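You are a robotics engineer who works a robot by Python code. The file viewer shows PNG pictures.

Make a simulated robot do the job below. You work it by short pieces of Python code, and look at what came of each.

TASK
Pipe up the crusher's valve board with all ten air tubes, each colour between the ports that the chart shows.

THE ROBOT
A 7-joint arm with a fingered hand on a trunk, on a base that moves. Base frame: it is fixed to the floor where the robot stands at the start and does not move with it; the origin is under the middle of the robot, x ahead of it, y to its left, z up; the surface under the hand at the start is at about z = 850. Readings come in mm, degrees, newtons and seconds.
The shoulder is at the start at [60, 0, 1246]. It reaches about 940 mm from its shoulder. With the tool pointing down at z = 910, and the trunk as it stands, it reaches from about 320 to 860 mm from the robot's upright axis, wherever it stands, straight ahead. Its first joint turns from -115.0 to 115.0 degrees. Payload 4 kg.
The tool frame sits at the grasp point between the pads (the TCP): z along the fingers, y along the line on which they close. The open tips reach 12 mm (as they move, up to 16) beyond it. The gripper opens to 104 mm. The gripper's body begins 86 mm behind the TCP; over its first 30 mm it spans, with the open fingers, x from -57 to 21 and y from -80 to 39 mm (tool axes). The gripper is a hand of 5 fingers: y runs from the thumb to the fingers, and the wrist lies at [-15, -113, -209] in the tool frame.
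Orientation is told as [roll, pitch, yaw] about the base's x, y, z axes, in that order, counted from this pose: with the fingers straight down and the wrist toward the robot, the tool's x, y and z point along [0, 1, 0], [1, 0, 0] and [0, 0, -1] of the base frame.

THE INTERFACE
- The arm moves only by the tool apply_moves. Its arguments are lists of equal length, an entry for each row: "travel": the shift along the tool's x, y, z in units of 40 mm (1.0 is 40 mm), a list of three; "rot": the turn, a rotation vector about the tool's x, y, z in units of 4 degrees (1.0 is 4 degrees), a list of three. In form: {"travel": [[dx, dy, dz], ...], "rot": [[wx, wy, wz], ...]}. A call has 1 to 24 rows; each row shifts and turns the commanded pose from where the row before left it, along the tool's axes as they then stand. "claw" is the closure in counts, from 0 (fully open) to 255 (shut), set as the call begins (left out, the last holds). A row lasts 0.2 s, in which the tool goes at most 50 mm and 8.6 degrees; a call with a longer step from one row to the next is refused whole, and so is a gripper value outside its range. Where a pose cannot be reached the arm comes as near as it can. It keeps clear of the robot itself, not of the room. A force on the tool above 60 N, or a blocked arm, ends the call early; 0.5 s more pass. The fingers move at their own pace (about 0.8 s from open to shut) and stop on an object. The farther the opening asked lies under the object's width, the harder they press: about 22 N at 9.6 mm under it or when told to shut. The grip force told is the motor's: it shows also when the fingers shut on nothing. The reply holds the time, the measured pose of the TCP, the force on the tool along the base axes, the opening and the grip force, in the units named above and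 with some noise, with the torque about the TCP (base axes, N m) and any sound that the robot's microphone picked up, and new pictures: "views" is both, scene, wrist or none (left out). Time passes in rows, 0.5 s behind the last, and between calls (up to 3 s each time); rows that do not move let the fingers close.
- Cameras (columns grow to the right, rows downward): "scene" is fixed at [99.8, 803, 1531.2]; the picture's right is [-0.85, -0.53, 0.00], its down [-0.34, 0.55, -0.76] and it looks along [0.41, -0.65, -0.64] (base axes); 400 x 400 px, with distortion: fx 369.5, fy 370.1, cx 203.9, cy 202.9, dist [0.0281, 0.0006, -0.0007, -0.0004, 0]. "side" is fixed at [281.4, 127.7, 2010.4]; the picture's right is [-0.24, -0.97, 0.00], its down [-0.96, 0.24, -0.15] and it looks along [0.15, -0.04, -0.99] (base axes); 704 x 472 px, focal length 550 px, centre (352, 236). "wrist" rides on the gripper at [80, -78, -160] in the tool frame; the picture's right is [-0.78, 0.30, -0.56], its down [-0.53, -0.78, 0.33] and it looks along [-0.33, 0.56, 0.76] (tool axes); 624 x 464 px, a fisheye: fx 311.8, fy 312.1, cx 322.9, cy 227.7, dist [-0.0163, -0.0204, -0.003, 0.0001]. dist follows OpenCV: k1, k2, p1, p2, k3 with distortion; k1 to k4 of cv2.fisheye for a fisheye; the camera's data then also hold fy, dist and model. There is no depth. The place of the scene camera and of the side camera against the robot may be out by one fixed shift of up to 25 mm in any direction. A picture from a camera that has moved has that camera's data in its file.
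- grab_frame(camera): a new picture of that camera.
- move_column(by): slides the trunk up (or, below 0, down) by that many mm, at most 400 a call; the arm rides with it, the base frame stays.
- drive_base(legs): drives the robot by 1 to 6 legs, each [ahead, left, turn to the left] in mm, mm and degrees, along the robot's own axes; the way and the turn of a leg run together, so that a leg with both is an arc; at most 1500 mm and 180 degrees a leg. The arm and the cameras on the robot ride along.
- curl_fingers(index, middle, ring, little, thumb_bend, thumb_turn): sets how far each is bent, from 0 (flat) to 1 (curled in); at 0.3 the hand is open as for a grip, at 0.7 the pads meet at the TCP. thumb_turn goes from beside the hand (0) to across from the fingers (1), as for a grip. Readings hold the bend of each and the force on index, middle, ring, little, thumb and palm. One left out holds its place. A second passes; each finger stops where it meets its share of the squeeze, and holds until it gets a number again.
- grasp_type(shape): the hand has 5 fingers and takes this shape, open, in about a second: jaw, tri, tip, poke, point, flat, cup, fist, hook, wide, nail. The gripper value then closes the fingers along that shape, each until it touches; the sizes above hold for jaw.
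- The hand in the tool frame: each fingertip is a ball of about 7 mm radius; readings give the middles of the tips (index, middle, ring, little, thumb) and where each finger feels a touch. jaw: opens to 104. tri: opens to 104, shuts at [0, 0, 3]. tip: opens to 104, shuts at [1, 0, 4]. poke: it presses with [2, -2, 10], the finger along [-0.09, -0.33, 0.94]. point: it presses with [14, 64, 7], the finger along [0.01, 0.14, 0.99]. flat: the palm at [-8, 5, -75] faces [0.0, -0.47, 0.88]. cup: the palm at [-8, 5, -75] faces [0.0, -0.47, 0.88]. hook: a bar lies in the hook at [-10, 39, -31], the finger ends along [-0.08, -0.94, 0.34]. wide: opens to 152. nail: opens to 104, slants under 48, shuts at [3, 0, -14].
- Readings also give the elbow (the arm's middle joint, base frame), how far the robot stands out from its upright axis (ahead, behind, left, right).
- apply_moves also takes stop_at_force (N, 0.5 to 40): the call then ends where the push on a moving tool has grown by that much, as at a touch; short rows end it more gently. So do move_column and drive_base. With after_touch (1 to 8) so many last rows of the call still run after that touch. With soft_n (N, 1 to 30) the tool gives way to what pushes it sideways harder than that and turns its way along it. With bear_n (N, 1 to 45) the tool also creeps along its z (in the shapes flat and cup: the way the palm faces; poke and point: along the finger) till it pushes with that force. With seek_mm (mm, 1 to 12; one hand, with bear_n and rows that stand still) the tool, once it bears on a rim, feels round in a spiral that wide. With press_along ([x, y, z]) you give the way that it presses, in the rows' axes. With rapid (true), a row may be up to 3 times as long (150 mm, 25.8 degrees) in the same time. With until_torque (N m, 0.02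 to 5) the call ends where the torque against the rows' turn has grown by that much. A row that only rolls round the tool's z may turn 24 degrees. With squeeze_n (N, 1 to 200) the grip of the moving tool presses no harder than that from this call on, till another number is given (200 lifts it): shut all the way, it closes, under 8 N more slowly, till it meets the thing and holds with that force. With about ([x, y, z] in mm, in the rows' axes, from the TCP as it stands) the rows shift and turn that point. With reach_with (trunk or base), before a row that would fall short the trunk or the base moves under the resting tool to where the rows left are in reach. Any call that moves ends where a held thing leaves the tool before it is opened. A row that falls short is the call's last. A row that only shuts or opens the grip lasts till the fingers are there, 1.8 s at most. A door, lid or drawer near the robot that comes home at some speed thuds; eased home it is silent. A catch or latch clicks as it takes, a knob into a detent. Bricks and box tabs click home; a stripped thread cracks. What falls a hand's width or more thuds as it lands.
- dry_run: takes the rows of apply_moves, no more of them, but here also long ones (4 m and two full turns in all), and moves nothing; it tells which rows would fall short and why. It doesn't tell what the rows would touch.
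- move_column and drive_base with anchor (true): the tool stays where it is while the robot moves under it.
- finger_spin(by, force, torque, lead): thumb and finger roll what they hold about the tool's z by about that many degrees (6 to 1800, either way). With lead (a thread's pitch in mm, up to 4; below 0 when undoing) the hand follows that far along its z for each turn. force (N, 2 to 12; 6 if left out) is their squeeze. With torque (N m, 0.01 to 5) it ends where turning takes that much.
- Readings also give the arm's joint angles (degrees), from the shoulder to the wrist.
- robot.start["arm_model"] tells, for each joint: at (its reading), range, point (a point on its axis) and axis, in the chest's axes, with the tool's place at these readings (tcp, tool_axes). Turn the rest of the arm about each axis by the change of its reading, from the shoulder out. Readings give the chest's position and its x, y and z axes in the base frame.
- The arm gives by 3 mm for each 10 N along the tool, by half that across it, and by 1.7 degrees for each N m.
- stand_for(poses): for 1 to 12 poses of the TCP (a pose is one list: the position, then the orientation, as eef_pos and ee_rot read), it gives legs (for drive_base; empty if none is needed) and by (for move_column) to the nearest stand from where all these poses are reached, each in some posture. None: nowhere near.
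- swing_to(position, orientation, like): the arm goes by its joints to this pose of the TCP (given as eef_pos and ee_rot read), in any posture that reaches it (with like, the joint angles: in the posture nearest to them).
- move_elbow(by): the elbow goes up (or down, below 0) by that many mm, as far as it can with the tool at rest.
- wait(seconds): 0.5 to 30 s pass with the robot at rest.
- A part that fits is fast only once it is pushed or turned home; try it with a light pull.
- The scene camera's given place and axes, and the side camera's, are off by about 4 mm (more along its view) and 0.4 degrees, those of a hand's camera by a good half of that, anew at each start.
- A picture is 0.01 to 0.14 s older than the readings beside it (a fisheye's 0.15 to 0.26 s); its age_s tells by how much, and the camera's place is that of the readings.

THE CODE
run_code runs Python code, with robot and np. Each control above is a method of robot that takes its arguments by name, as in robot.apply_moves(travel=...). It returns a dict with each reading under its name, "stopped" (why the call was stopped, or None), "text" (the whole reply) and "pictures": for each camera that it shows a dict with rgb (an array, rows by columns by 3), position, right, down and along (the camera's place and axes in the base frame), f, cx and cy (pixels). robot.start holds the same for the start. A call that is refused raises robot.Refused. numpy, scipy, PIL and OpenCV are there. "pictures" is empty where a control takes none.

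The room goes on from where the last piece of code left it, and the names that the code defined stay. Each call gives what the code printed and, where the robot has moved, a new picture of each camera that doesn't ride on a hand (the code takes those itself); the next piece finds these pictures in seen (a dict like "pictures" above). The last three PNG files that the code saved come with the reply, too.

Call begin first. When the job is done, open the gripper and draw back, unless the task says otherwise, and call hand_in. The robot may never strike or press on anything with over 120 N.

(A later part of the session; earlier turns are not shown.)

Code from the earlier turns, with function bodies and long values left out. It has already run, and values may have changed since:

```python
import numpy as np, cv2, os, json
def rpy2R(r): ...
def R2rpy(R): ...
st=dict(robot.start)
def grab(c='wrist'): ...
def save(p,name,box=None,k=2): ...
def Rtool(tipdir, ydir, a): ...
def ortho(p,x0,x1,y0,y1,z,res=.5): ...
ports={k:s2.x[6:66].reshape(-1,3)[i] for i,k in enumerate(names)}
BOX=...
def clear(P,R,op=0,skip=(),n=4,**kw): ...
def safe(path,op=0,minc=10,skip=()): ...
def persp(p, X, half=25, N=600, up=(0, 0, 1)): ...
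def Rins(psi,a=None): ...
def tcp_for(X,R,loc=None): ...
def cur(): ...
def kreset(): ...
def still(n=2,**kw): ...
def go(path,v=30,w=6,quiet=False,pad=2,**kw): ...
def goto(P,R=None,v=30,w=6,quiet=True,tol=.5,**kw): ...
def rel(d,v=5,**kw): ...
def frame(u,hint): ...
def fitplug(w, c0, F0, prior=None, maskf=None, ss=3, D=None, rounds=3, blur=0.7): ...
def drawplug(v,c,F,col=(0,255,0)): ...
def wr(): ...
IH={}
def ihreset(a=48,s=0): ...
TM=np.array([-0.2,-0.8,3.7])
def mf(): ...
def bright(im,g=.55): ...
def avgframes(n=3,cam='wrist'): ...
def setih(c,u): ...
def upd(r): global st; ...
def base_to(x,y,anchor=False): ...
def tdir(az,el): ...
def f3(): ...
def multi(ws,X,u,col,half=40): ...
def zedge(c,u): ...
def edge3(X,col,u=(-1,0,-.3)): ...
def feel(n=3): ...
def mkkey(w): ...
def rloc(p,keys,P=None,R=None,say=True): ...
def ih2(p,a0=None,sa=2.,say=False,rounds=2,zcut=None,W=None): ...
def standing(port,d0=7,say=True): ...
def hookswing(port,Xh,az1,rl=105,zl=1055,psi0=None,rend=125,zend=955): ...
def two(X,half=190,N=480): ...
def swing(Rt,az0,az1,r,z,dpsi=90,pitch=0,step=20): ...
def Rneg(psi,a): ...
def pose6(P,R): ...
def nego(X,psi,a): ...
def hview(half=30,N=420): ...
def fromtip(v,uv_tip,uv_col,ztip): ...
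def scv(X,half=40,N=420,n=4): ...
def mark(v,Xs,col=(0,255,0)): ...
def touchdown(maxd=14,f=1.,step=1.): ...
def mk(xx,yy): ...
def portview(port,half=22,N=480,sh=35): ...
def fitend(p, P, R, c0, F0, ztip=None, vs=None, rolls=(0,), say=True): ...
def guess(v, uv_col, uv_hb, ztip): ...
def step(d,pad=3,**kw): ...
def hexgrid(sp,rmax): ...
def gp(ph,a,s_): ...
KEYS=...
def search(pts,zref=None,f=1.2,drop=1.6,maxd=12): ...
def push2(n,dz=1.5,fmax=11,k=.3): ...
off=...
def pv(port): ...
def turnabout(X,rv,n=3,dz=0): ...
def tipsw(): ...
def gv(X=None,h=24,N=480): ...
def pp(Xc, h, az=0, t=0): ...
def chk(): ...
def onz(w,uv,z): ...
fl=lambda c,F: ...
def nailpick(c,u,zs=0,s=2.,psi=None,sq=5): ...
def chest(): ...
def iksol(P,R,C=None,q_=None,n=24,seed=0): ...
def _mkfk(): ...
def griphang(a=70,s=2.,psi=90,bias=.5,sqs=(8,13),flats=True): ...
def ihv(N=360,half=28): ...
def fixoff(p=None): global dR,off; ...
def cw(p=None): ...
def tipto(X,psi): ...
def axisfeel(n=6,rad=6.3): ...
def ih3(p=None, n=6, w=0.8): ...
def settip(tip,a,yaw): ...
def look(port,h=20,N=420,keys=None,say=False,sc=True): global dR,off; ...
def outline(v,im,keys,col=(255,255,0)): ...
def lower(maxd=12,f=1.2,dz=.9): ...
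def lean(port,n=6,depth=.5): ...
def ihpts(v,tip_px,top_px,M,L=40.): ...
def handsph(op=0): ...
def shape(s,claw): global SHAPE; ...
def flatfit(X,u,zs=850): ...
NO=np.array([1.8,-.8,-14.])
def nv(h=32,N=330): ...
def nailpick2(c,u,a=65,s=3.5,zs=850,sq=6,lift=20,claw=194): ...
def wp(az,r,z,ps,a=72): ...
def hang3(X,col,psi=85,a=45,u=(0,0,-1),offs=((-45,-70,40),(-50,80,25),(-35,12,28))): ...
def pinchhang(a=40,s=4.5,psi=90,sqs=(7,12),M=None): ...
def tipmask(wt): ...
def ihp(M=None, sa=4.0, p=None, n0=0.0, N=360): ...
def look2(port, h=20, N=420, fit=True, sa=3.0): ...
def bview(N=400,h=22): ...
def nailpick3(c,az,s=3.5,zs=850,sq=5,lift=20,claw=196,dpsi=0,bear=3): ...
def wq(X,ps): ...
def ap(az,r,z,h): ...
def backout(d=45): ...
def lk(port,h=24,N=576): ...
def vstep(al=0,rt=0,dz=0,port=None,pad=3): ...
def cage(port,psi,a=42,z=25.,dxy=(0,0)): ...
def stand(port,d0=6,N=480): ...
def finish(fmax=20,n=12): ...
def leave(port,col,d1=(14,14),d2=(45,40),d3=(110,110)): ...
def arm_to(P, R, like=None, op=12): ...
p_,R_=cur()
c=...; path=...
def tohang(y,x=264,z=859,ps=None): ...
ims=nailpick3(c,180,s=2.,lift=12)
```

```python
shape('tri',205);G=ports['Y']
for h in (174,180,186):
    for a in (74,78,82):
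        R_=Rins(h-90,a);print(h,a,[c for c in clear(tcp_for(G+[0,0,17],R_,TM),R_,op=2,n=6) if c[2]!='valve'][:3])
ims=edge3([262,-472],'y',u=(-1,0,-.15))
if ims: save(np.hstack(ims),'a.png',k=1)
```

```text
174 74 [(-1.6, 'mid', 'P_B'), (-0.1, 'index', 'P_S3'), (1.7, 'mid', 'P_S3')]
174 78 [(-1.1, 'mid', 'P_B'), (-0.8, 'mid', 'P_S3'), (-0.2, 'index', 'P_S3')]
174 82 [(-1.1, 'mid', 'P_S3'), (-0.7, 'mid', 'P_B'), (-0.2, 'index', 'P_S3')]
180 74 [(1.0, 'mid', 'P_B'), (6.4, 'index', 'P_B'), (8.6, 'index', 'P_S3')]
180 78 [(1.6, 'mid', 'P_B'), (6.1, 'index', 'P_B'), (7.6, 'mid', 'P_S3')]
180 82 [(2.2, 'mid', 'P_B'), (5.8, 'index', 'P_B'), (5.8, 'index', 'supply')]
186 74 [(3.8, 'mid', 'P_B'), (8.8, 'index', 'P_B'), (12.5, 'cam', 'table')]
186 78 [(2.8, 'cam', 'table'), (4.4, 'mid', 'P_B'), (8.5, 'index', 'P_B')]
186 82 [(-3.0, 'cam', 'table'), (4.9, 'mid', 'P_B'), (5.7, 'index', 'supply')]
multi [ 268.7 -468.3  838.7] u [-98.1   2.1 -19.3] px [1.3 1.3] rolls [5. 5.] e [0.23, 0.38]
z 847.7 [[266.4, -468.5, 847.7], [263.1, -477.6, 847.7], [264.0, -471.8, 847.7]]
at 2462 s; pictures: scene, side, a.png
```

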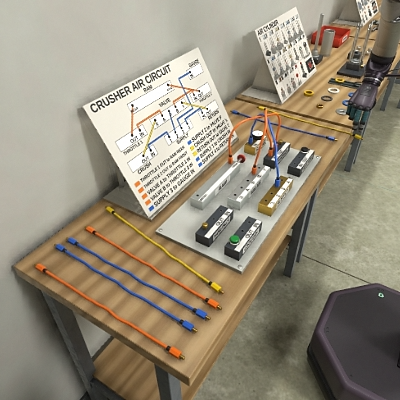

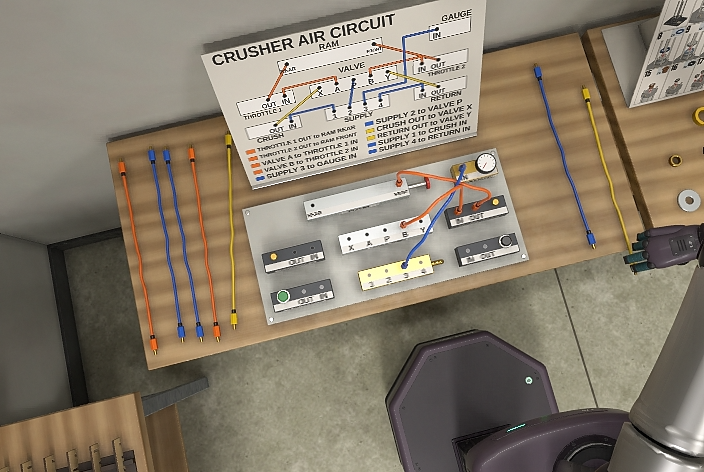

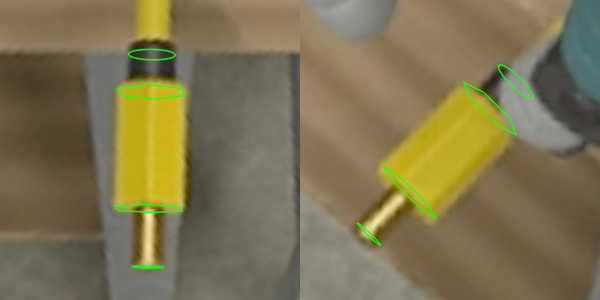

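```python
def edge4(X,col,u=(-1,0,-.2)):
    ws=[];X=np.array(X,float);R0=rpy2R([0,0,88]);R1=rpy2R([-40,0,88])
    poses=[(X+[-8,-62,50],R0),(X+[-35,-40,42],R1),(X+[-35,70,42],R1),(X+[10,80,55],R0)]
    if not safe(poses,op=10,minc=4): return None
    for P,R in poses: goto(P,R,v=25);still(2);ws.append(wr())
    c,F,ims=multi(ws,X,u,col);print('z by the edge %.1f'%zedge(c,F[:,2]));IH.update(ec=c,eF=F,ws=ws);return ims
ims=edge4([265,-470,846],'y')
if ims: save(np.hstack(ims),'a.png',k=1)
```

```text
multi [ 265.1 -471.9  849.5] u [-99.9   2.1   3.2] px [0.9 1.6 1.5 1.7] rolls [-11.  10.   1.   2.] e [0.98, 0.62, 0.3, 0.23]
z by the edge 854.2
at 2472 s; pictures: scene, side, a.png
```

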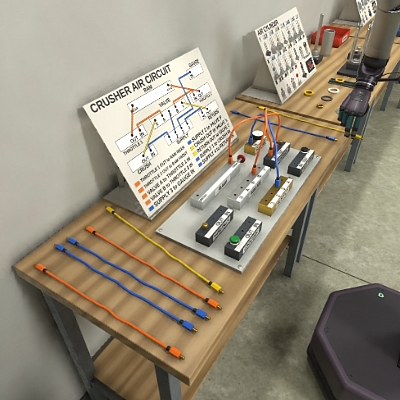

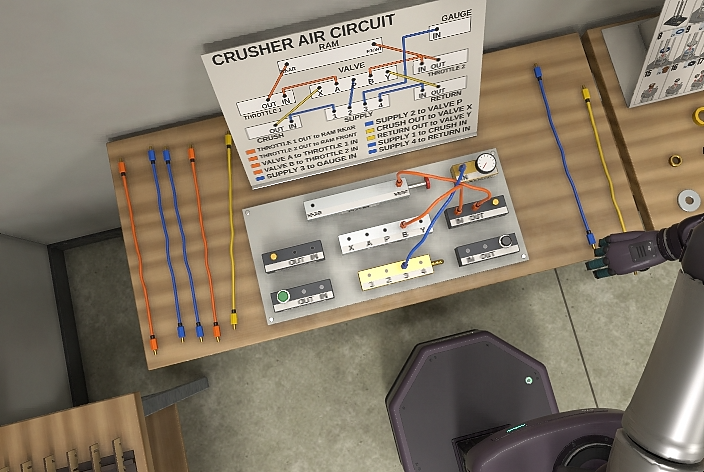

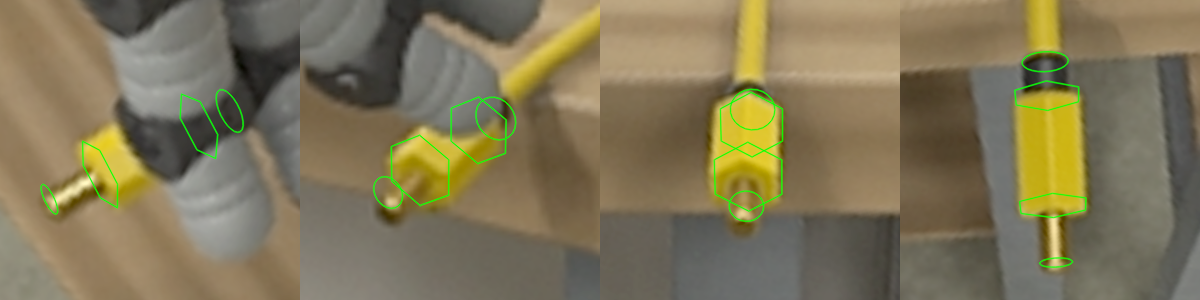

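```python
def multi2(ws,X,u,col):
    c,F,ims=multi(ws,X,u,col)
    for it in range(2):
        fs=[]
        for w in ws:
            d=c-w['position'];d/=np.linalg.norm(d);u=F[:,2];pr=lambda c_,F_:np.array([(c_-c)@d/.3,(F_[:,2]-u)@d/.02])
            fs.append(fitplug(w,c,F,prior=pr,rounds=2))
        Q=[(np.eye(3)-np.outer(d_,d_)) for d_ in [(f[0]-w['position'])/np.linalg.norm(f[0]-w['position']) for f,w in zip(fs,ws)]];A_=np.linalg.inv(sum(Q))
        c=A_@sum(q@f[0] for q,f in zip(Q,fs));u=A_@sum(q@f[1][:,2] for q,f in zip(Q,fs));u/=np.linalg.norm(u);F=frame(u,F[:,0])
    print('refit',c,u*100,[round(f[2],2) for f in fs]);IH.update(ec=c,eF=F)
    return [bright(drawplug(persp(w,c,28,300),c,F),.7) for w in ws]
ims=multi2(IH['ws'][2:],[265,-472,846],(-1,0,-.2),'y');save(np.hstack(ims),'a.png',k=1.3);print(zedge(IH['ec'],IH['eF'][:,2]),IH['eF'][:,0])
```

```text
multi [ 264.1 -471.5  849.1] u [-98.4   1.8 -17.5] px [0.4 0.4] rolls [2. 2.] e [0.29, 0.19]
refit [ 264.  -471.5  849.1] [-99.1   1.7 -12.9] [0.29, 0.2]
849.103131013735 [-0. -1.  0.]
at 2472 s; pictures: a.png
```

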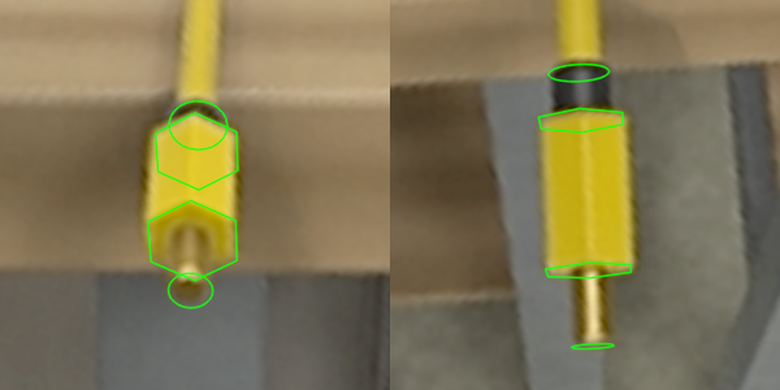

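```python
def nzof(a): return np.array([-np.cos(np.radians(a)),0,np.sin(np.radians(a))])
def gripedge(a=74,s=1.5,bias=.3):
    c,F=IH['ec'],IH['eF'];u=F[:,2];y0=np.cross([0,0,1],-u);ys=[F[:,0]*np.cos(t)+F[:,1]*np.sin(t) for t in np.radians(np.arange(0,360,60))];y=max(ys,key=lambda v:v@y0)
    R=Rtool(u,y,a);P=tcp_for(c-u*s,R,TM-nzof(a)*bias);print(clear(P,R,op=8,n=2),R2rpy(R))
    path=[(P+[-3,0,50],R),(P+[-3,0,25],R)]
    if not safe(path,op=8,minc=3): return None
    go(path,quiet=True);goto(P+[-1,0,8],R,v=5);goto(P,R,v=2,tol=.4);still(1)
    ihreset(a,s);ih2(grab(),a,1.);ims=[ihv(330)];IH['held']=True
    still(8,claw=255,squeeze_n=3);O,Ff=feel(5);print('feel',O@nzof(a),Ff,[st['fingertips'][j][1] for j in (0,1,4)]);ih2(avgframes(2),a,2.);ims.append(ihv(330));return ims
u_=IH['eF'][:,2]+[0,0,.03];IH['eF']=frame(u_/np.linalg.norm(u_),IH['eF'][:,0])
ims=gripedge(74,1.5)
if ims: save(np.hstack(ims),'a.png',k=1.3)
```

```text
[(16.2, 'mid', 'table'), (22.3, 'curl', 'table')] [10.3  2.  88.8]
a 73.3 yaw -1.5 s 1.5 c [ 1.  -0.4  4.8] tip [21.9 -1.  11. ] e 0.18
feel [ 2.6 -2.8  1.3] [1.4 1.4 2.6] [9.2, 11.5, -13.8]
a 72.5 yaw -2.9 s 1.6 c [ 1.1 -1.5  4.8] tip [21.9 -2.6 11.3] e 0.32
at 2481 s; pictures: scene, side, a.png
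```

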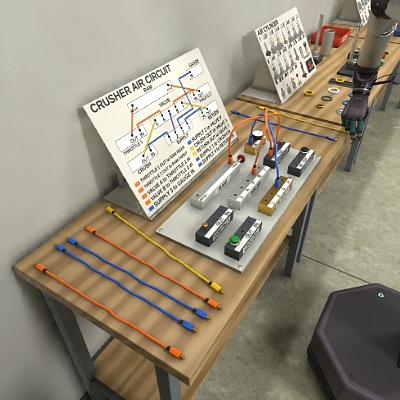

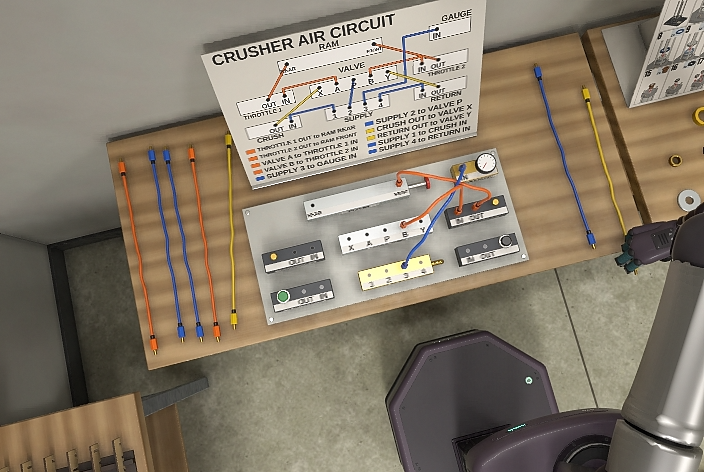

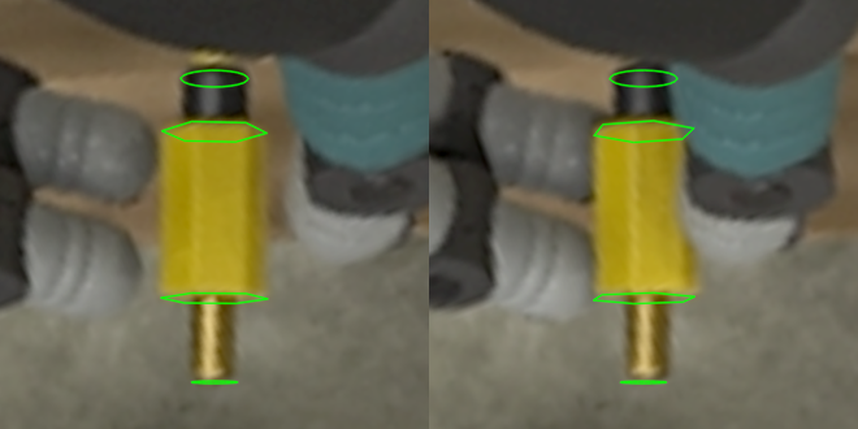

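```python
def edge2(X,col,u=(-1,0,-.12)):
    ws=[];X=np.array(X,float);poses=[(X+[10,80,55],rpy2R([0,0,88])),(X+[-35,70,42],rpy2R([-40,0,88]))]
    if not safe(poses,op=10,minc=4): return None
    for P,R in poses: goto(P,R,v=25);still(2);ws.append(wr())
    ims=multi2(ws,X,u,col);F=IH['eF'];print('z by the edge %.1f roll %.0f'%(zedge(IH['ec'],F[:,2]),(np.degrees(np.arctan2(F[2,0],F[1,0]))+30)%60-30));IH['ws']=ws;return ims
still(4,claw=205,squeeze_n=12);IH['held']=False;rel([-2,0,35],v=8,quiet=True)
ims=edge2(IH['ec'],'y');im2=gripedge(82,1.5)
if im2: save(np.hstack([cv2.resize(i,(330,330)) for i in ims]+im2),'a.png',k=1)
```

```text
multi [ 264.5 -472.5  848.2] u [-98.6   1.5 -16.6] px [1.2 1.2] rolls [5. 1.] e [0.2, 0.25]
refit [ 264.3 -472.4  848.2] [-99.    1.2 -13.8] [0.21, 0.26]
z by the edge 848.8 roll -3
[(17.4, 'mid', 'table'), (27.0, 'curl', 'table')] [ 0.1  3.  88.9]
a 81.9 yaw -0.5 s 0.3 c [-0.   0.   4.5] tip [21.5 -0.2  7.6] e 0.18
feel [-1.  -2.4 -0.1] [2.3 1.8 4.4] [11.1, 11.1, -12.5]
a 81.7 yaw -2.7 s 0.5 c [ 0.2 -0.5  4.4] tip [21.7 -1.6  7.5] e 0.27
at 2498 s; pictures: scene, side, a.png
```

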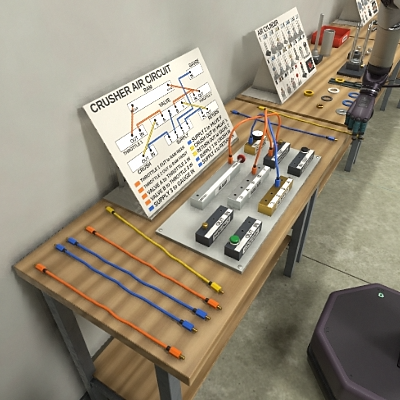

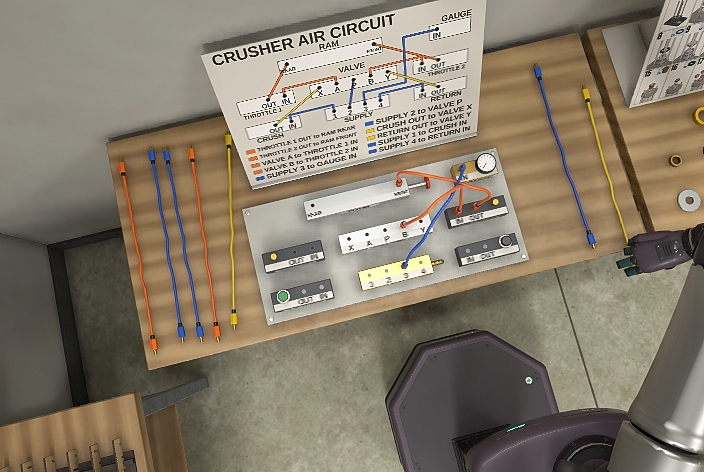

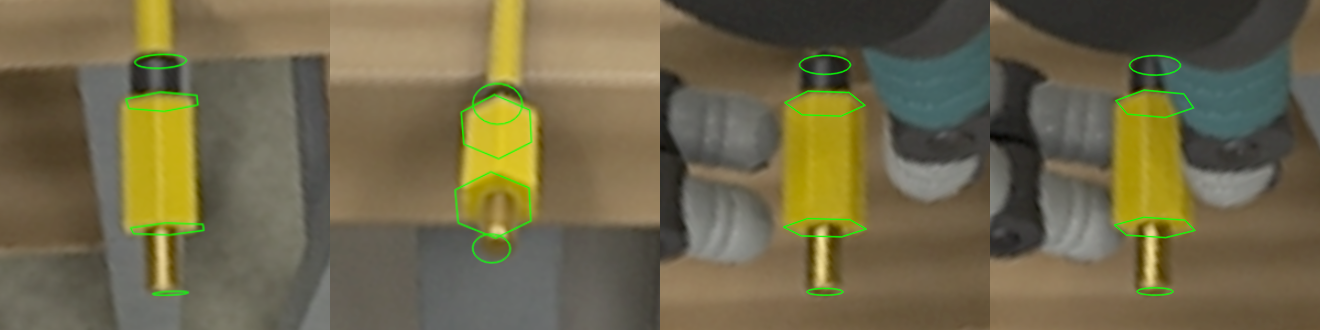

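```python
rel([0,0,6],v=3,quiet=True);still(4,squeeze_n=7);still(3,squeeze_n=10);O,Ff=feel(4);print(O@nzof(82),Ff)
setih([.2,-.6,3.2],[np.sin(np.radians(83)),-.04,np.cos(np.radians(83))])
base_to(-160,-110,anchor=True);chk()
pathA=[pp([255,-470,880],180,0,85),pp([175,-440,960],180,-5,70),pp([175,-330,1010],180,-25,50),pp([225,-200,1020],180,-50,35),pp([305,-100,1010],180,-75,20),pp([380,-65,975],181,-90,5),pp([430,-56,945],181),pp([456,-53,925],181)]
if safe(pathA,op=2,minc=1):
    for k in (0,2):
        go(pathA[k:k+2],v=12,w=3.5,quiet=True);chk()
        if st['stopped']: break
ih2(avgframes(2),83,2.);save(np.hstack([ihv(480),two([380,-330,930],230)]),'a.png',k=1)
```

```text
[-0.6 -1.5  1.4] [ 5.2  4.9 10.5]
base [-162.1, -107.7, -0.0] [263.6, -470.9, 857.6]
ff [5.0, 5.0, 10.4] tips [[9.2, 11.2, 3.8], [-8.6, 10.7, 3.4], [-0.4, -11.8, 3.1]] F [-0.3 -0.4 -0. ] q [36.0, 82.0, -32.0, 56.0, -127.0, -84.0, 17.0]
ff [4.9, 4.7, 9.8] tips [[9.2, 11.2, 3.8], [-8.6, 10.7, 3.4], [1.1, -11.5, 2.1]] F [-0.1  0.1 -0.1] q [40.0, 60.0, -33.0, 87.0, -124.0, -85.0, -4.0]
ff [4.8, 4.6, 9.4] tips [[9.2, 11.2, 3.8], [-8.6, 10.7, 3.4], [1.0, -11.7, 2.7]] F [-0.3 -0.1  0.7] q [48.0, 56.0, -10.0, 132.0, -89.0, -90.0, -56.0]
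a 83.0 yaw 0.8 s 0.4 c [ 0.3 -0.7  3.5] tip [21.9 -0.4  6.1] e 0.41
at 2514 s; pictures: scene, side, a.png
```

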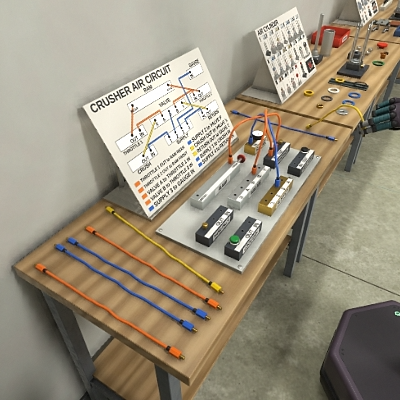

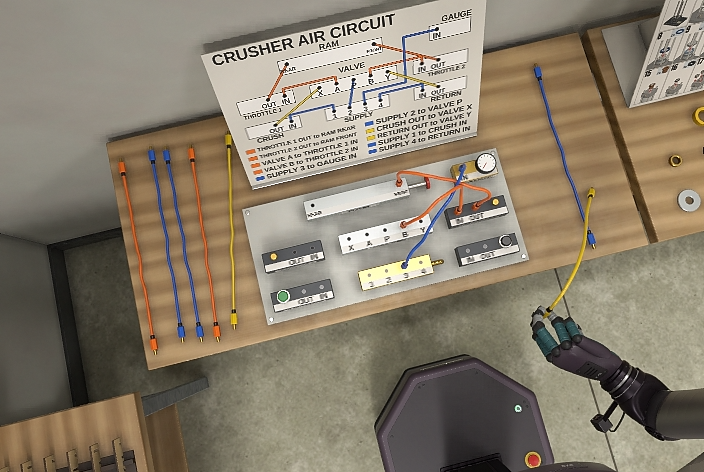

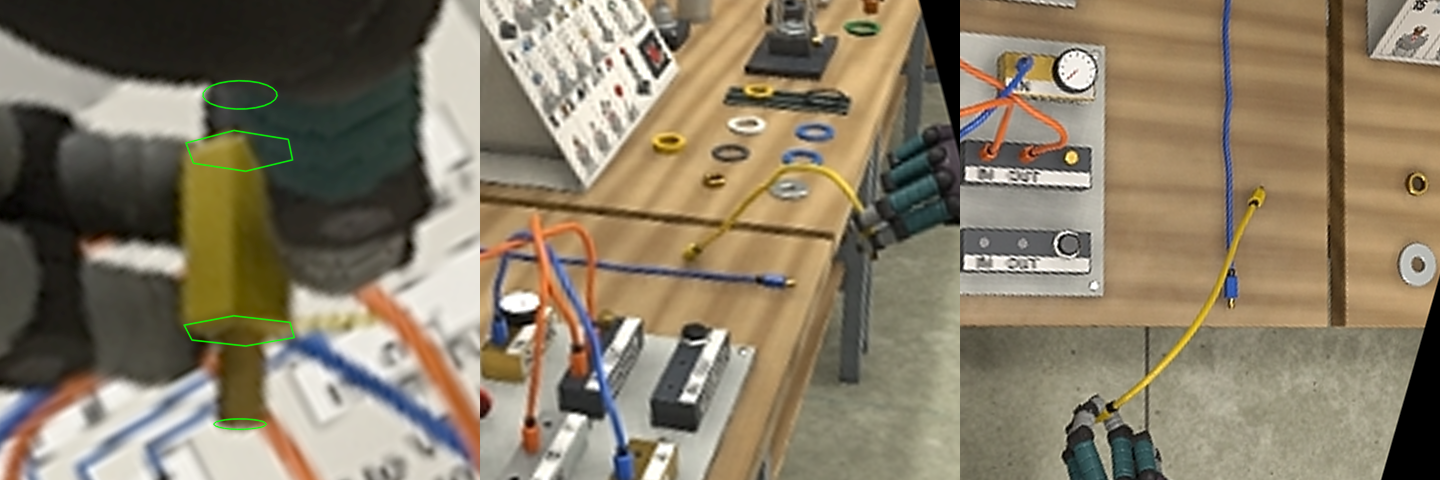

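```python
go([pp([305,-100,1015],180,-60,25)],v=10,w=3,quiet=True);still(2);chk();w=fixoff();KEYS.append(mkkey(w))
path=[pp([380,-65,975],181,-90,8),pp([425,-57,950],181)]
if not st['stopped'] and safe(path,op=2,minc=3): go(path,v=8,w=3,quiet=True,stop_at_force=3);still(2);chk()
p=avgframes(2);ih2(p,83,2.);save(np.hstack([ihv(480),two([420,-200,930],230)]),'a.png',k=1);save(bright(p['rgb'],.7),'b.png',k=1.3)
```

```text
ff [5.1, 5.6, 10.5] tips [[9.3, 11.2, 4.6], [-8.6, 10.7, 3.4], [1.0, -11.7, 2.7]] F [ 0.2 -0.1 -0.3] q [36.0, 62.0, 6.0, 131.0, -67.0, -86.0, -76.0]
locate [0.  0.6 0.1] [0.02, 0.07, 0.17] {'Y': 0.1, 'S2': 0.1, 'S4': 0.1, 'RIN': 2.2, 'ROUT': 2.5}
ff [5.6, 5.3, 10.4] tips [[9.1, 10.8, 3.7], [-8.6, 10.7, 3.4], [1.0, -11.7, 2.7]] F [-0.2 -0.3 -0.6] q [22.0, 74.0, 10.0, 109.0, -55.0, -77.0, -94.0]
a 88.5 yaw 9.3 s -0.3 c [-0.5 -0.9  4.2] tip [21.   2.7  4.8] e 0.56
at 2528 s; pictures: scene, side, a.png, b.png
```

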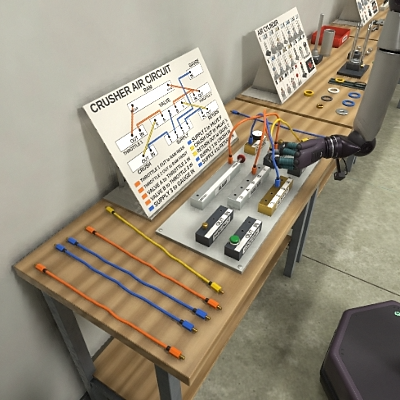

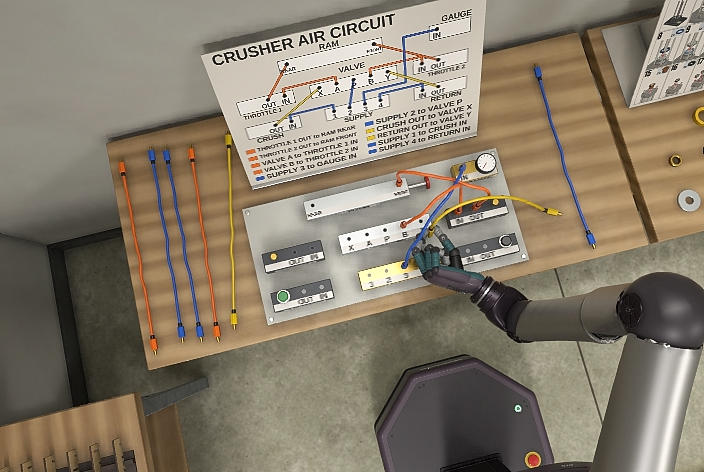

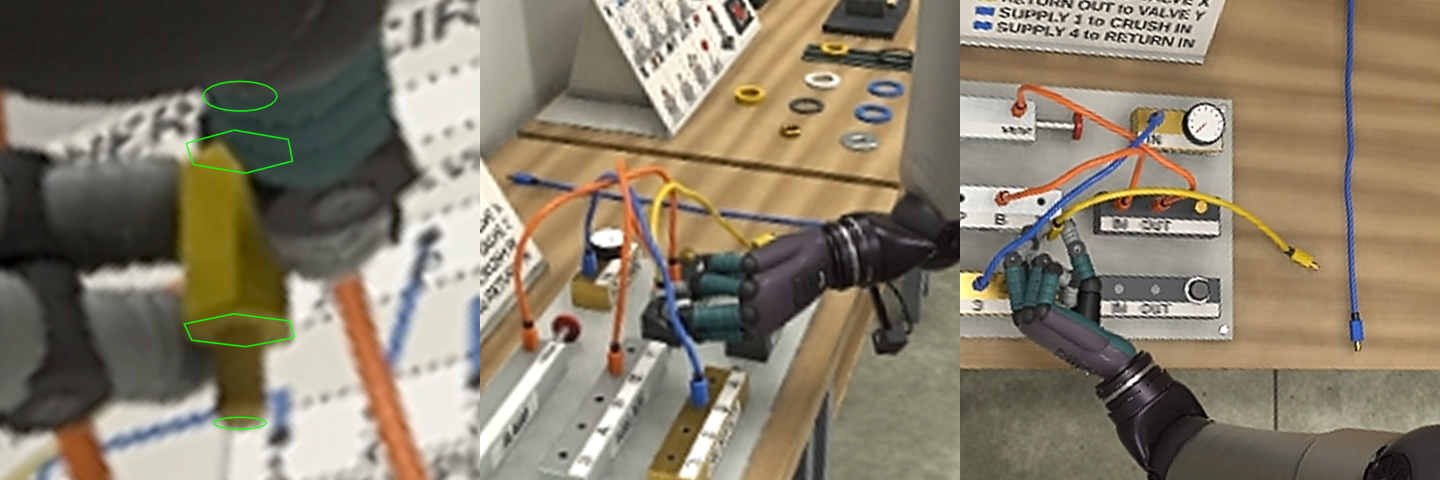

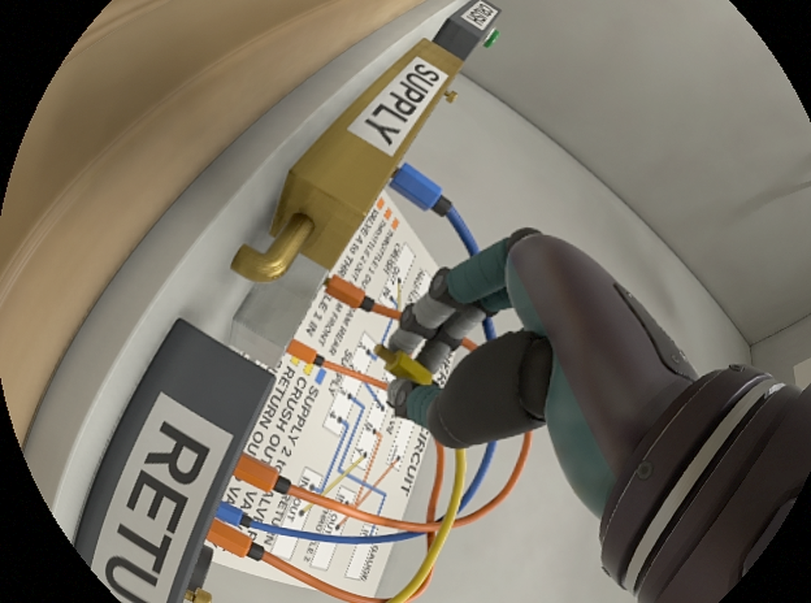

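```python
setih([0,-.8,3.6],[np.sin(np.radians(84)),.02,np.cos(np.radians(84))])
path=[pp(G+[-8,-2,42]-off,181),pp(G+[0,-1,30]-off,181)]
if safe(path,op=2,minc=2): go(path,v=5,w=3,quiet=True,stop_at_force=3);still(2);chk()
p=avgframes(3);ih2(p,87,5.);im=ihv(480);O,Ff=feel(5);print(O,Ff)
for K in (KEYS[-1:],KEYS[2:3],KEYS[1:2]): P,R=rloc(p,K,say=True)
w=cw(p);save(np.hstack([im,bright(mark(persp(w,G+[0,0,18],30,480),[G,G+[0,0,20]]),.6),bright(mark(scv(G+[0,0,22],35,480,n=6),[G,G+[0,0,8],G+[0,0,48]]),.7)]),'a.png',k=1)
```

```text
ff [5.6, 5.1, 10.7] tips [[9.1, 10.8, 3.7], [-8.6, 10.7, 3.4], [1.0, -11.7, 2.7]] F [ 0.1 -0.1 -0.4] q [20.0, 79.0, 10.0, 100.0, -55.0, -75.0, -92.0]
a 97.5 yaw 5.3 s 0.5 c [ 0.4 -0.3  4.3] tip [21.9  1.7  1.5] e 0.42
[[ 0.1 -4.7  0.1]
 [ 0.8 -5.3  0.3]
 [-1.   5.9  0.3]] [ 5.7  5.  10.7]
rloc [-0.7 -0.1 -0.1] [-0.08, 0.1, 0.05] n 22 near 22 med px 0.16
rloc [-0.   1.   0.2] [-0.09, 0.06, 0.26] n 17 near 17 med px 0.29
rloc [-1.1 -0.7 -0.2] [0.09, 0.02, -0.12] n 30 near 30 med px 0.06
at 2539 s; pictures: scene, side, a.png
```

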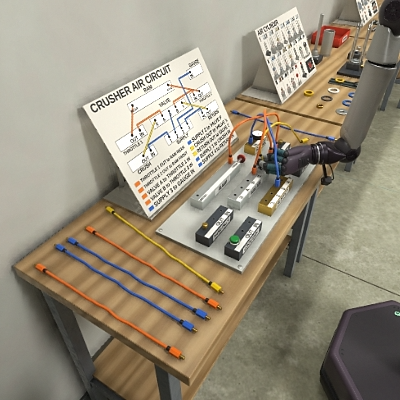

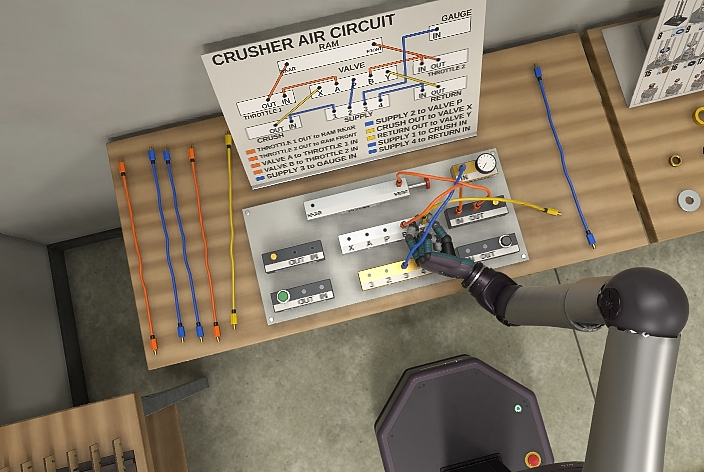

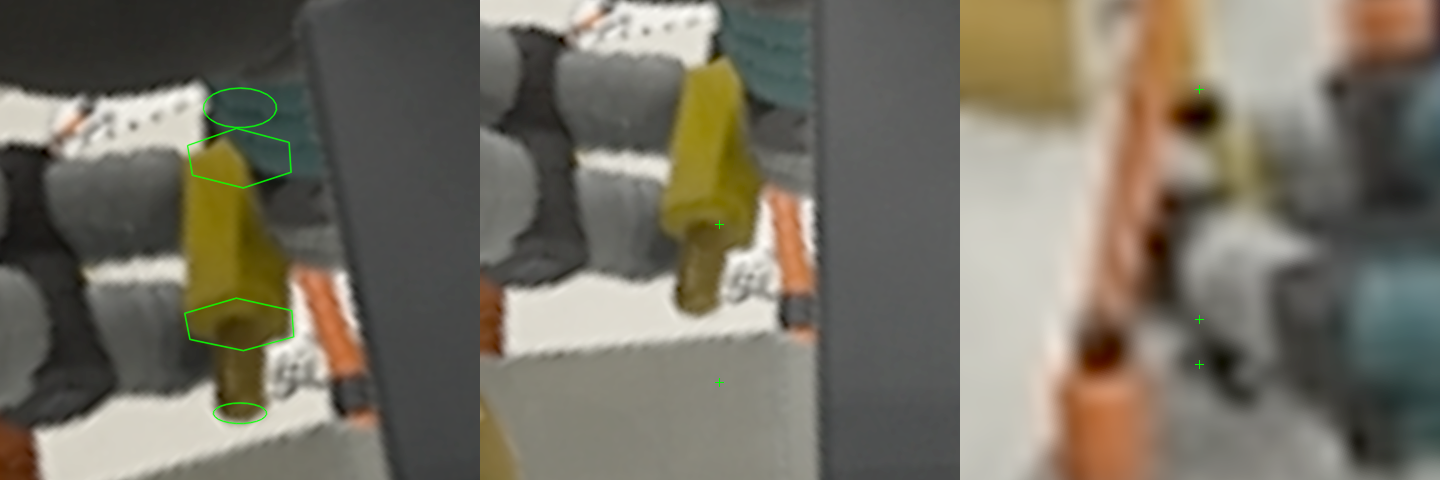

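```python
print(BOX['supply']);xb=BOX['supply'][1]
Rh=rpy2R([-82,0,98]);tipT=np.array([22.2,1.1,0.]);Xs=np.array([xb+7.5,-42,892.])
def tp(X,R=None,t=None): R=Rh if R is None else R;return (np.array(X,float)-off-R@(tipT if t is None else t),R)
path=[tp([430,-52,912]),tp(Xs+[0,0,12]),tp(Xs+[0,0,-4])]
print(clear(*path[-1],op=0,n=4))
if safe(path,op=0,minc=0):
    go(path[:2],v=6,w=3,quiet=True,stop_at_force=3);go(path[2:],v=2,quiet=True,stop_at_force=2.5);still(2);chk()
    out=[]
    for i in range(14):
        step([-1,0,0],pad=2);out.append(mf()[[0,2]].round(1).tolist())
        if mf()[0]>5 or sum(o[0]>.9 for o in out)>=9: break
    print(out);chk();step([3,0,0]);step([0,0,14],pad=4)
    p=avgframes(3);ih2(p,82,8.);save(np.hstack([ihv(480),bright(scv(Xs+[-8,0,30],35,480,n=6)['rgb'],.7)]),'a.png',k=1)
```

```text
(347, 386, -51, 97, 850, 892)
[(2.4, 'index', 'supply'), (5.2, 'mid', 'P_S3'), (9.1, 'index', 'P_S3'), (14.5, 'curl', 'P_S3')]
ff [5.6, 5.3, 10.5] tips [[9.1, 10.8, 3.7], [-8.6, 10.7, 3.4], [1.0, -11.7, 2.7]] F [-0.  -0.2  0.1] q [22.0, 80.0, 8.0, 105.0, -64.0, -79.0, -93.0]
[[-0.1, -0.0], [-0.1, 0.3], [1.3, -0.4], [1.2, -0.1], [2.5, -0.3], [2.5, 0.1], [3.3, 0.0], [3.2, -0.5], [2.8, 0.9], [2.7, 0.4], [2.8, 0.8]]
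ff [4.3, 4.9, 9.6] tips [[9.1, 10.8, 3.7], [-8.6, 10.7, 3.4], [1.0, -11.7, 2.7]] F [ 2.8 -0.1  0.8] q [22.0, 80.0, 7.0, 106.0, -64.0, -80.0, -94.0]
a 90.2 yaw 4.5 s 1.9 c [ 1.8 -1.2  3.9] tip [23.5  0.5  3.9] e 0.38
at 2555 s; pictures: scene, side, a.png
```

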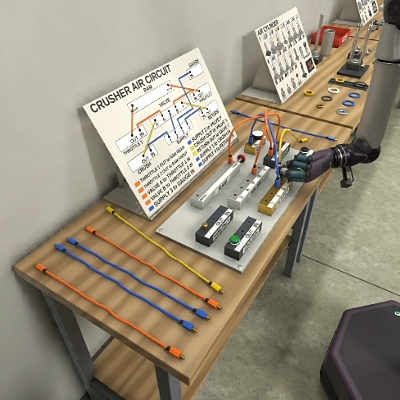

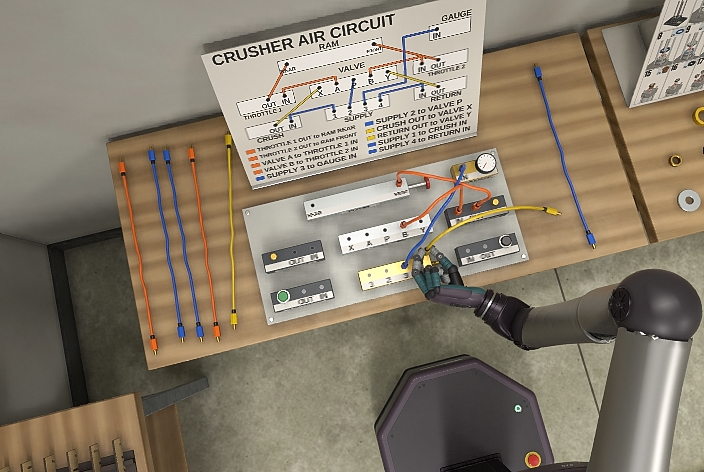

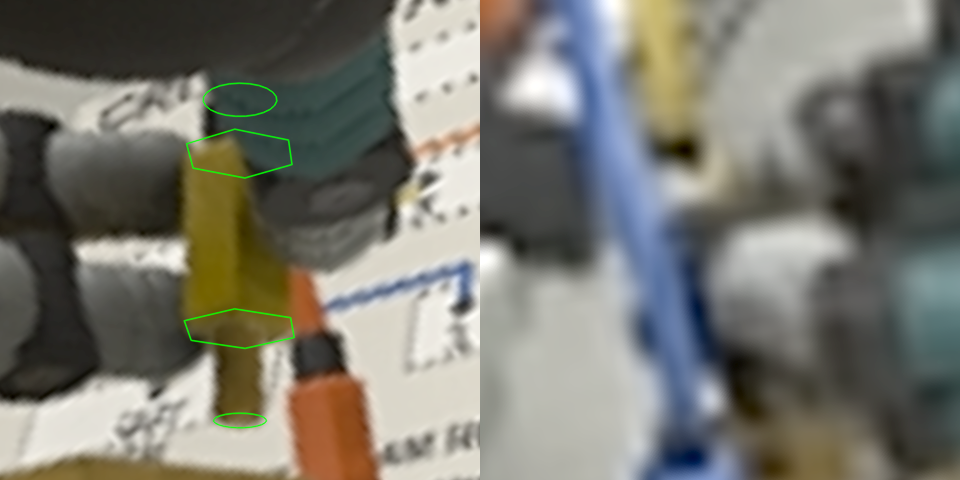

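```python
step([1,0,0],pad=0);go([(cur()[0]+[0,0,-14.5],cur()[1])],v=2,quiet=True,stop_at_force=2.5);still(1);out=[]
for i in range(14):
    step([-1,0,0],pad=2);out.append(mf()[[0,2]].round(1).tolist())
    if mf()[0]>5 or sum(o[0]>2.2 for o in out)>=6: break
print(out);still(1);print('tcp x at contact',cur()[0]+off,mf());step([3,0,0]);step([0,0,14],pad=4);chk()
p=avgframes(3);ih2(p,80,8.);O,Ff=feel(4);print(O);save(np.hstack([ihv(480),bright(scv(Xs+[-8,0,30],35,480,n=6)['rgb'],.7)]),'a.png',k=1)
```

```text
!! 2568.1 [0.4, 1.0, -0.6] stopped in row 3: the held thing left the tool; the commanded pose is now the measured one
[[0.5, -0.0], [1.0, 0.2], [1.4, 0.1], [1.7, -0.4], [2.2, -0.1], [3.3, -0.8], [2.6, -1.0], [3.1, -1.2], [2.9, -0.3], [1.7, -0.6], [0.9, -0.2], [0.1, -0.6], [0.0, -0.8], [0.2, -0.1]]
tcp x at contact [376.3 -43.4 909.6] [ 0.  -0.2 -0.5]
ff [0.0, 0.5, 0.1] tips [[10.1, 1.2, 3.3], [-10.6, 0.6, 4.7], [-1.0, -1.6, 3.2]] F [ 0.1 -0.  -0.5] q [22.0, 78.0, 7.0, 109.0, -64.0, -80.0, -94.0]
[[  nan   nan   nan]
 [ -7.5  17.2 -14.8]
 [  nan   nan   nan]]
a 41.0 yaw 21.9 s 4.5 c [2.6 0.1 7.2] tip [15.9  8.3 22.4] e 0.58
at 2577 s; pictures: scene, side, a.png
```

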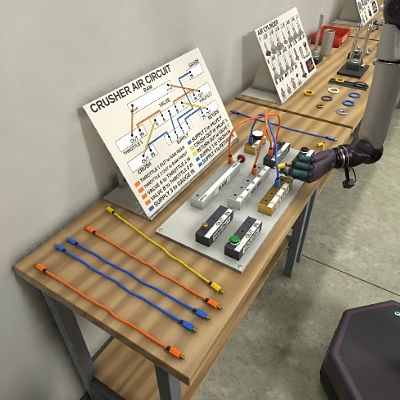

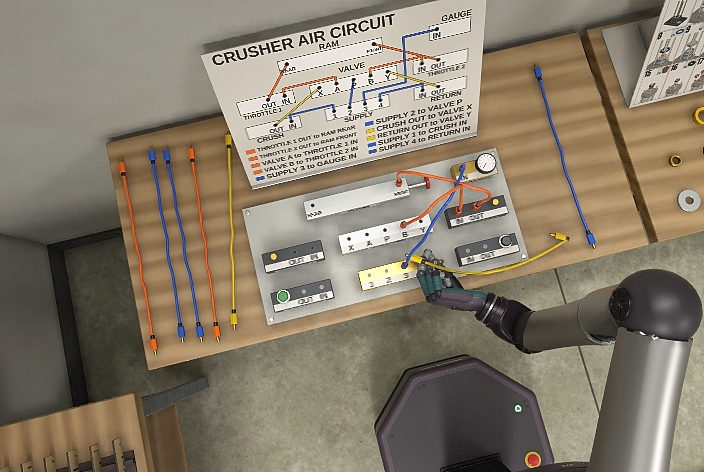

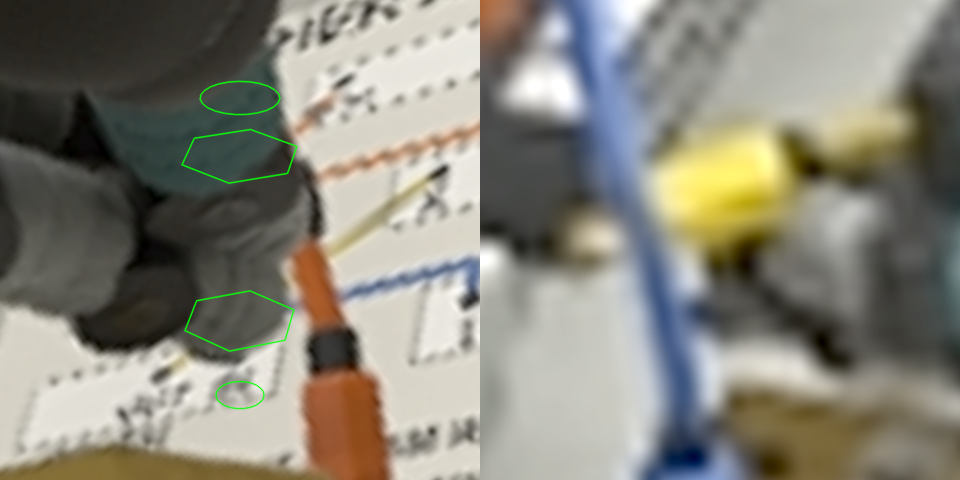

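```python
IH['held']=False;save(two([390,-130,910],150,500),'b.png',k=1)
path=[(np.array([400,-60,928.]),rpy2R([-72,0,97])),(np.array([412,-80,925.]),rpy2R([-45,0,95])),(np.array([414,-85,925.]),rpy2R([-20,0,95]))]
if safe(path,op=0,minc=3): go(path,v=3,w=3,quiet=True,stop_at_force=4);still(3)
save(two([390,-160,910],180,560),'a.png',k=1)
```

```text
at 2589 s; pictures: scene, side, b.png, a.png
```

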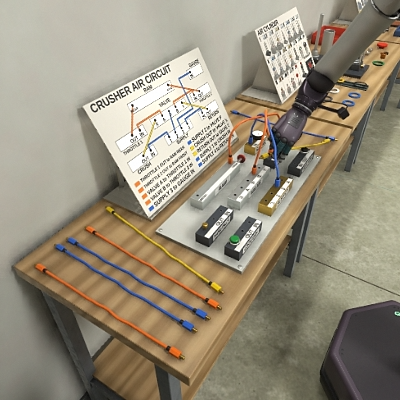

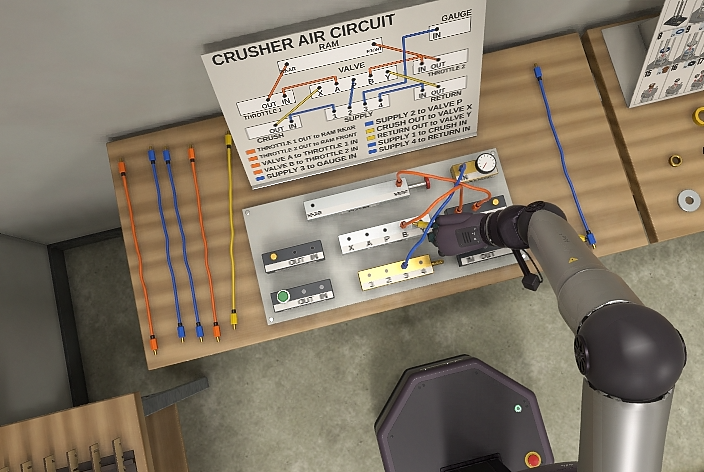

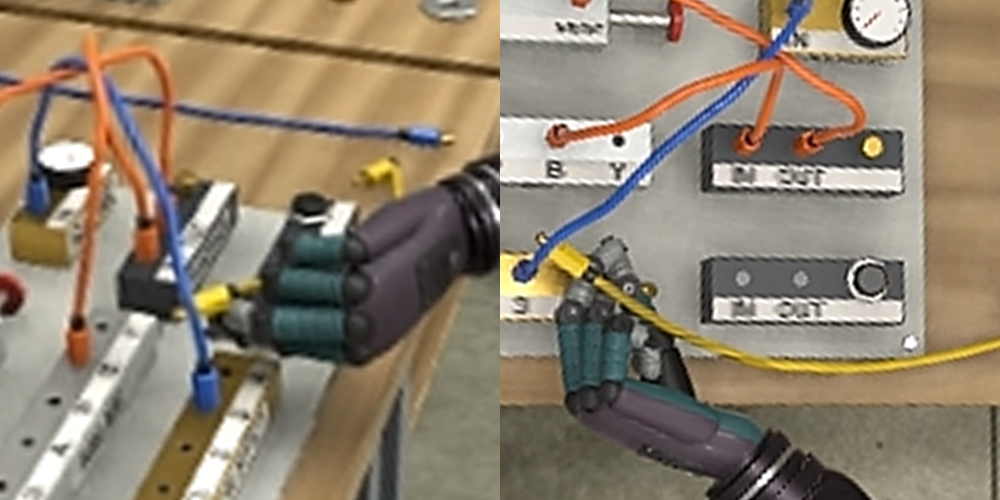

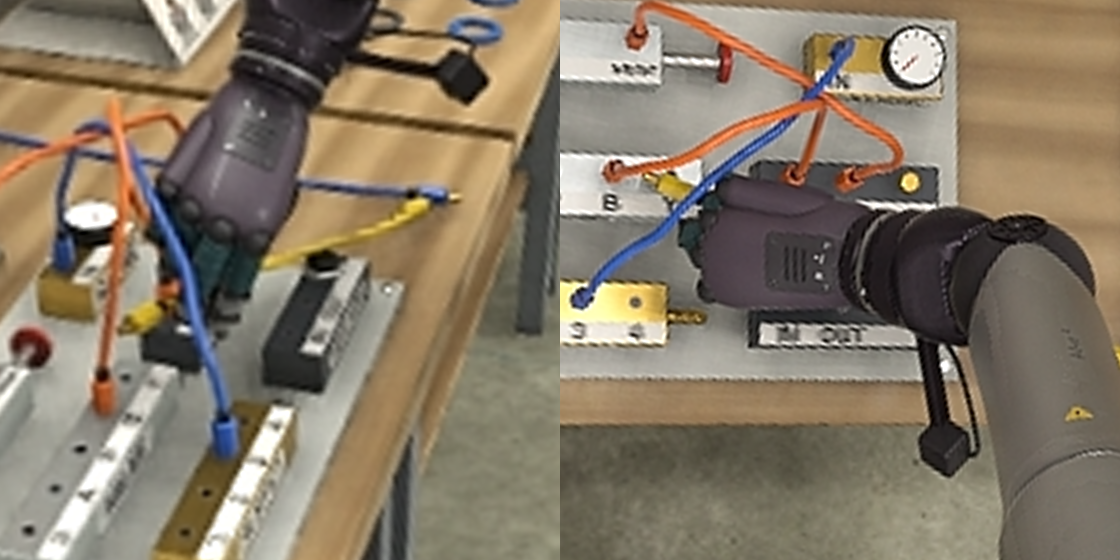

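```python
path=[(np.array([402,-100,915.]),rpy2R([-20,0,95]))]
if safe(path,op=25,minc=3): go(path,v=4,quiet=True,stop_at_force=4)
still(6,claw=175,squeeze_n=12);still(3);f3()
p_,R_=cur();path=[(p_+[-12,0,25],R_),(p_+[-60,-20,90],R_),(p_+[-110,-120,130],R_)]
go(path[:1],v=5,quiet=True,stop_at_force=3);still(2);save(two([390,-160,910],180,560),'b.png',k=1)
```

```text
bend [0.58, 0.57, 0.58] ff [0.1, 0.0, 0.0] tips [[9.0, 22.3, 3.6], [-8.8, 24.1, 3.2], [-0.2, -23.6, 3.1]] [] F [0.2, 0.3, 0.1]
at 2598 s; pictures: scene, side, b.png
```

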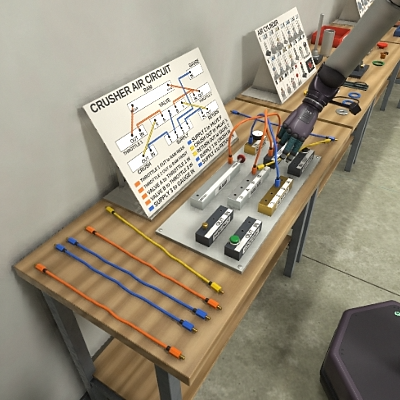

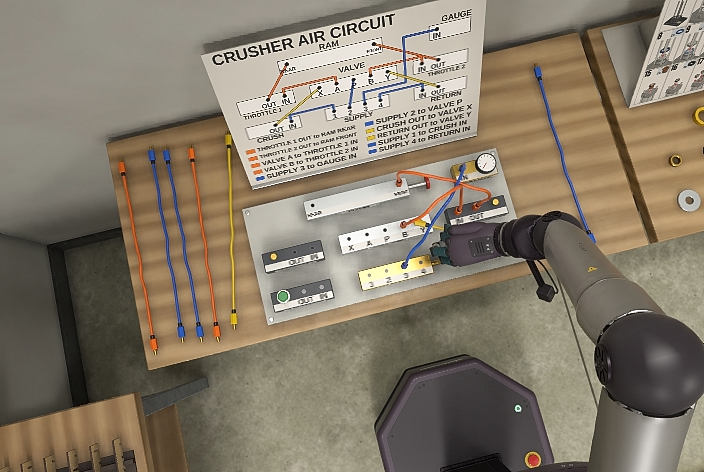

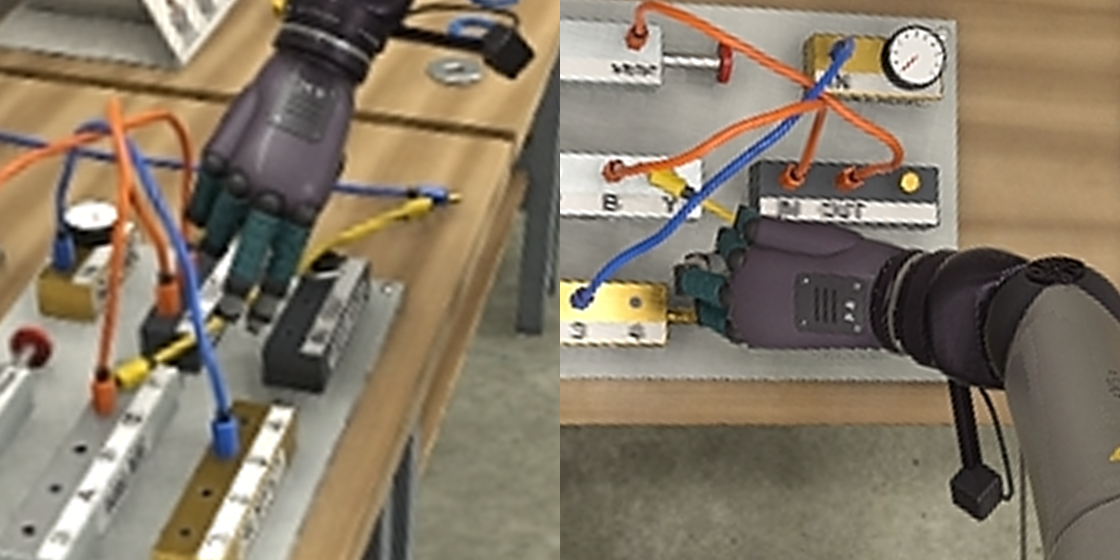

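```python
path=[(p_+[-40,-10,70],R_),(np.array([300,-250,1010.]),rpy2R([-10,0,90]))]
if safe(path,op=15,minc=10): go(path,v=12,quiet=True,stop_at_force=4)
shape('nail',190);R=rpy2R([0,0,90]);goto(tcp_for([350,-345,915],R,NO),R);still(2)
w=wr();save(np.hstack([bright(ortho(w,290,480,-440,-220,856,.35),.8),bright(persp(w,[450,-60,895],70,543)['rgb'],.8)]),'a.png',k=1)
```

```text
at 2614 s; pictures: scene, side, a.png
```

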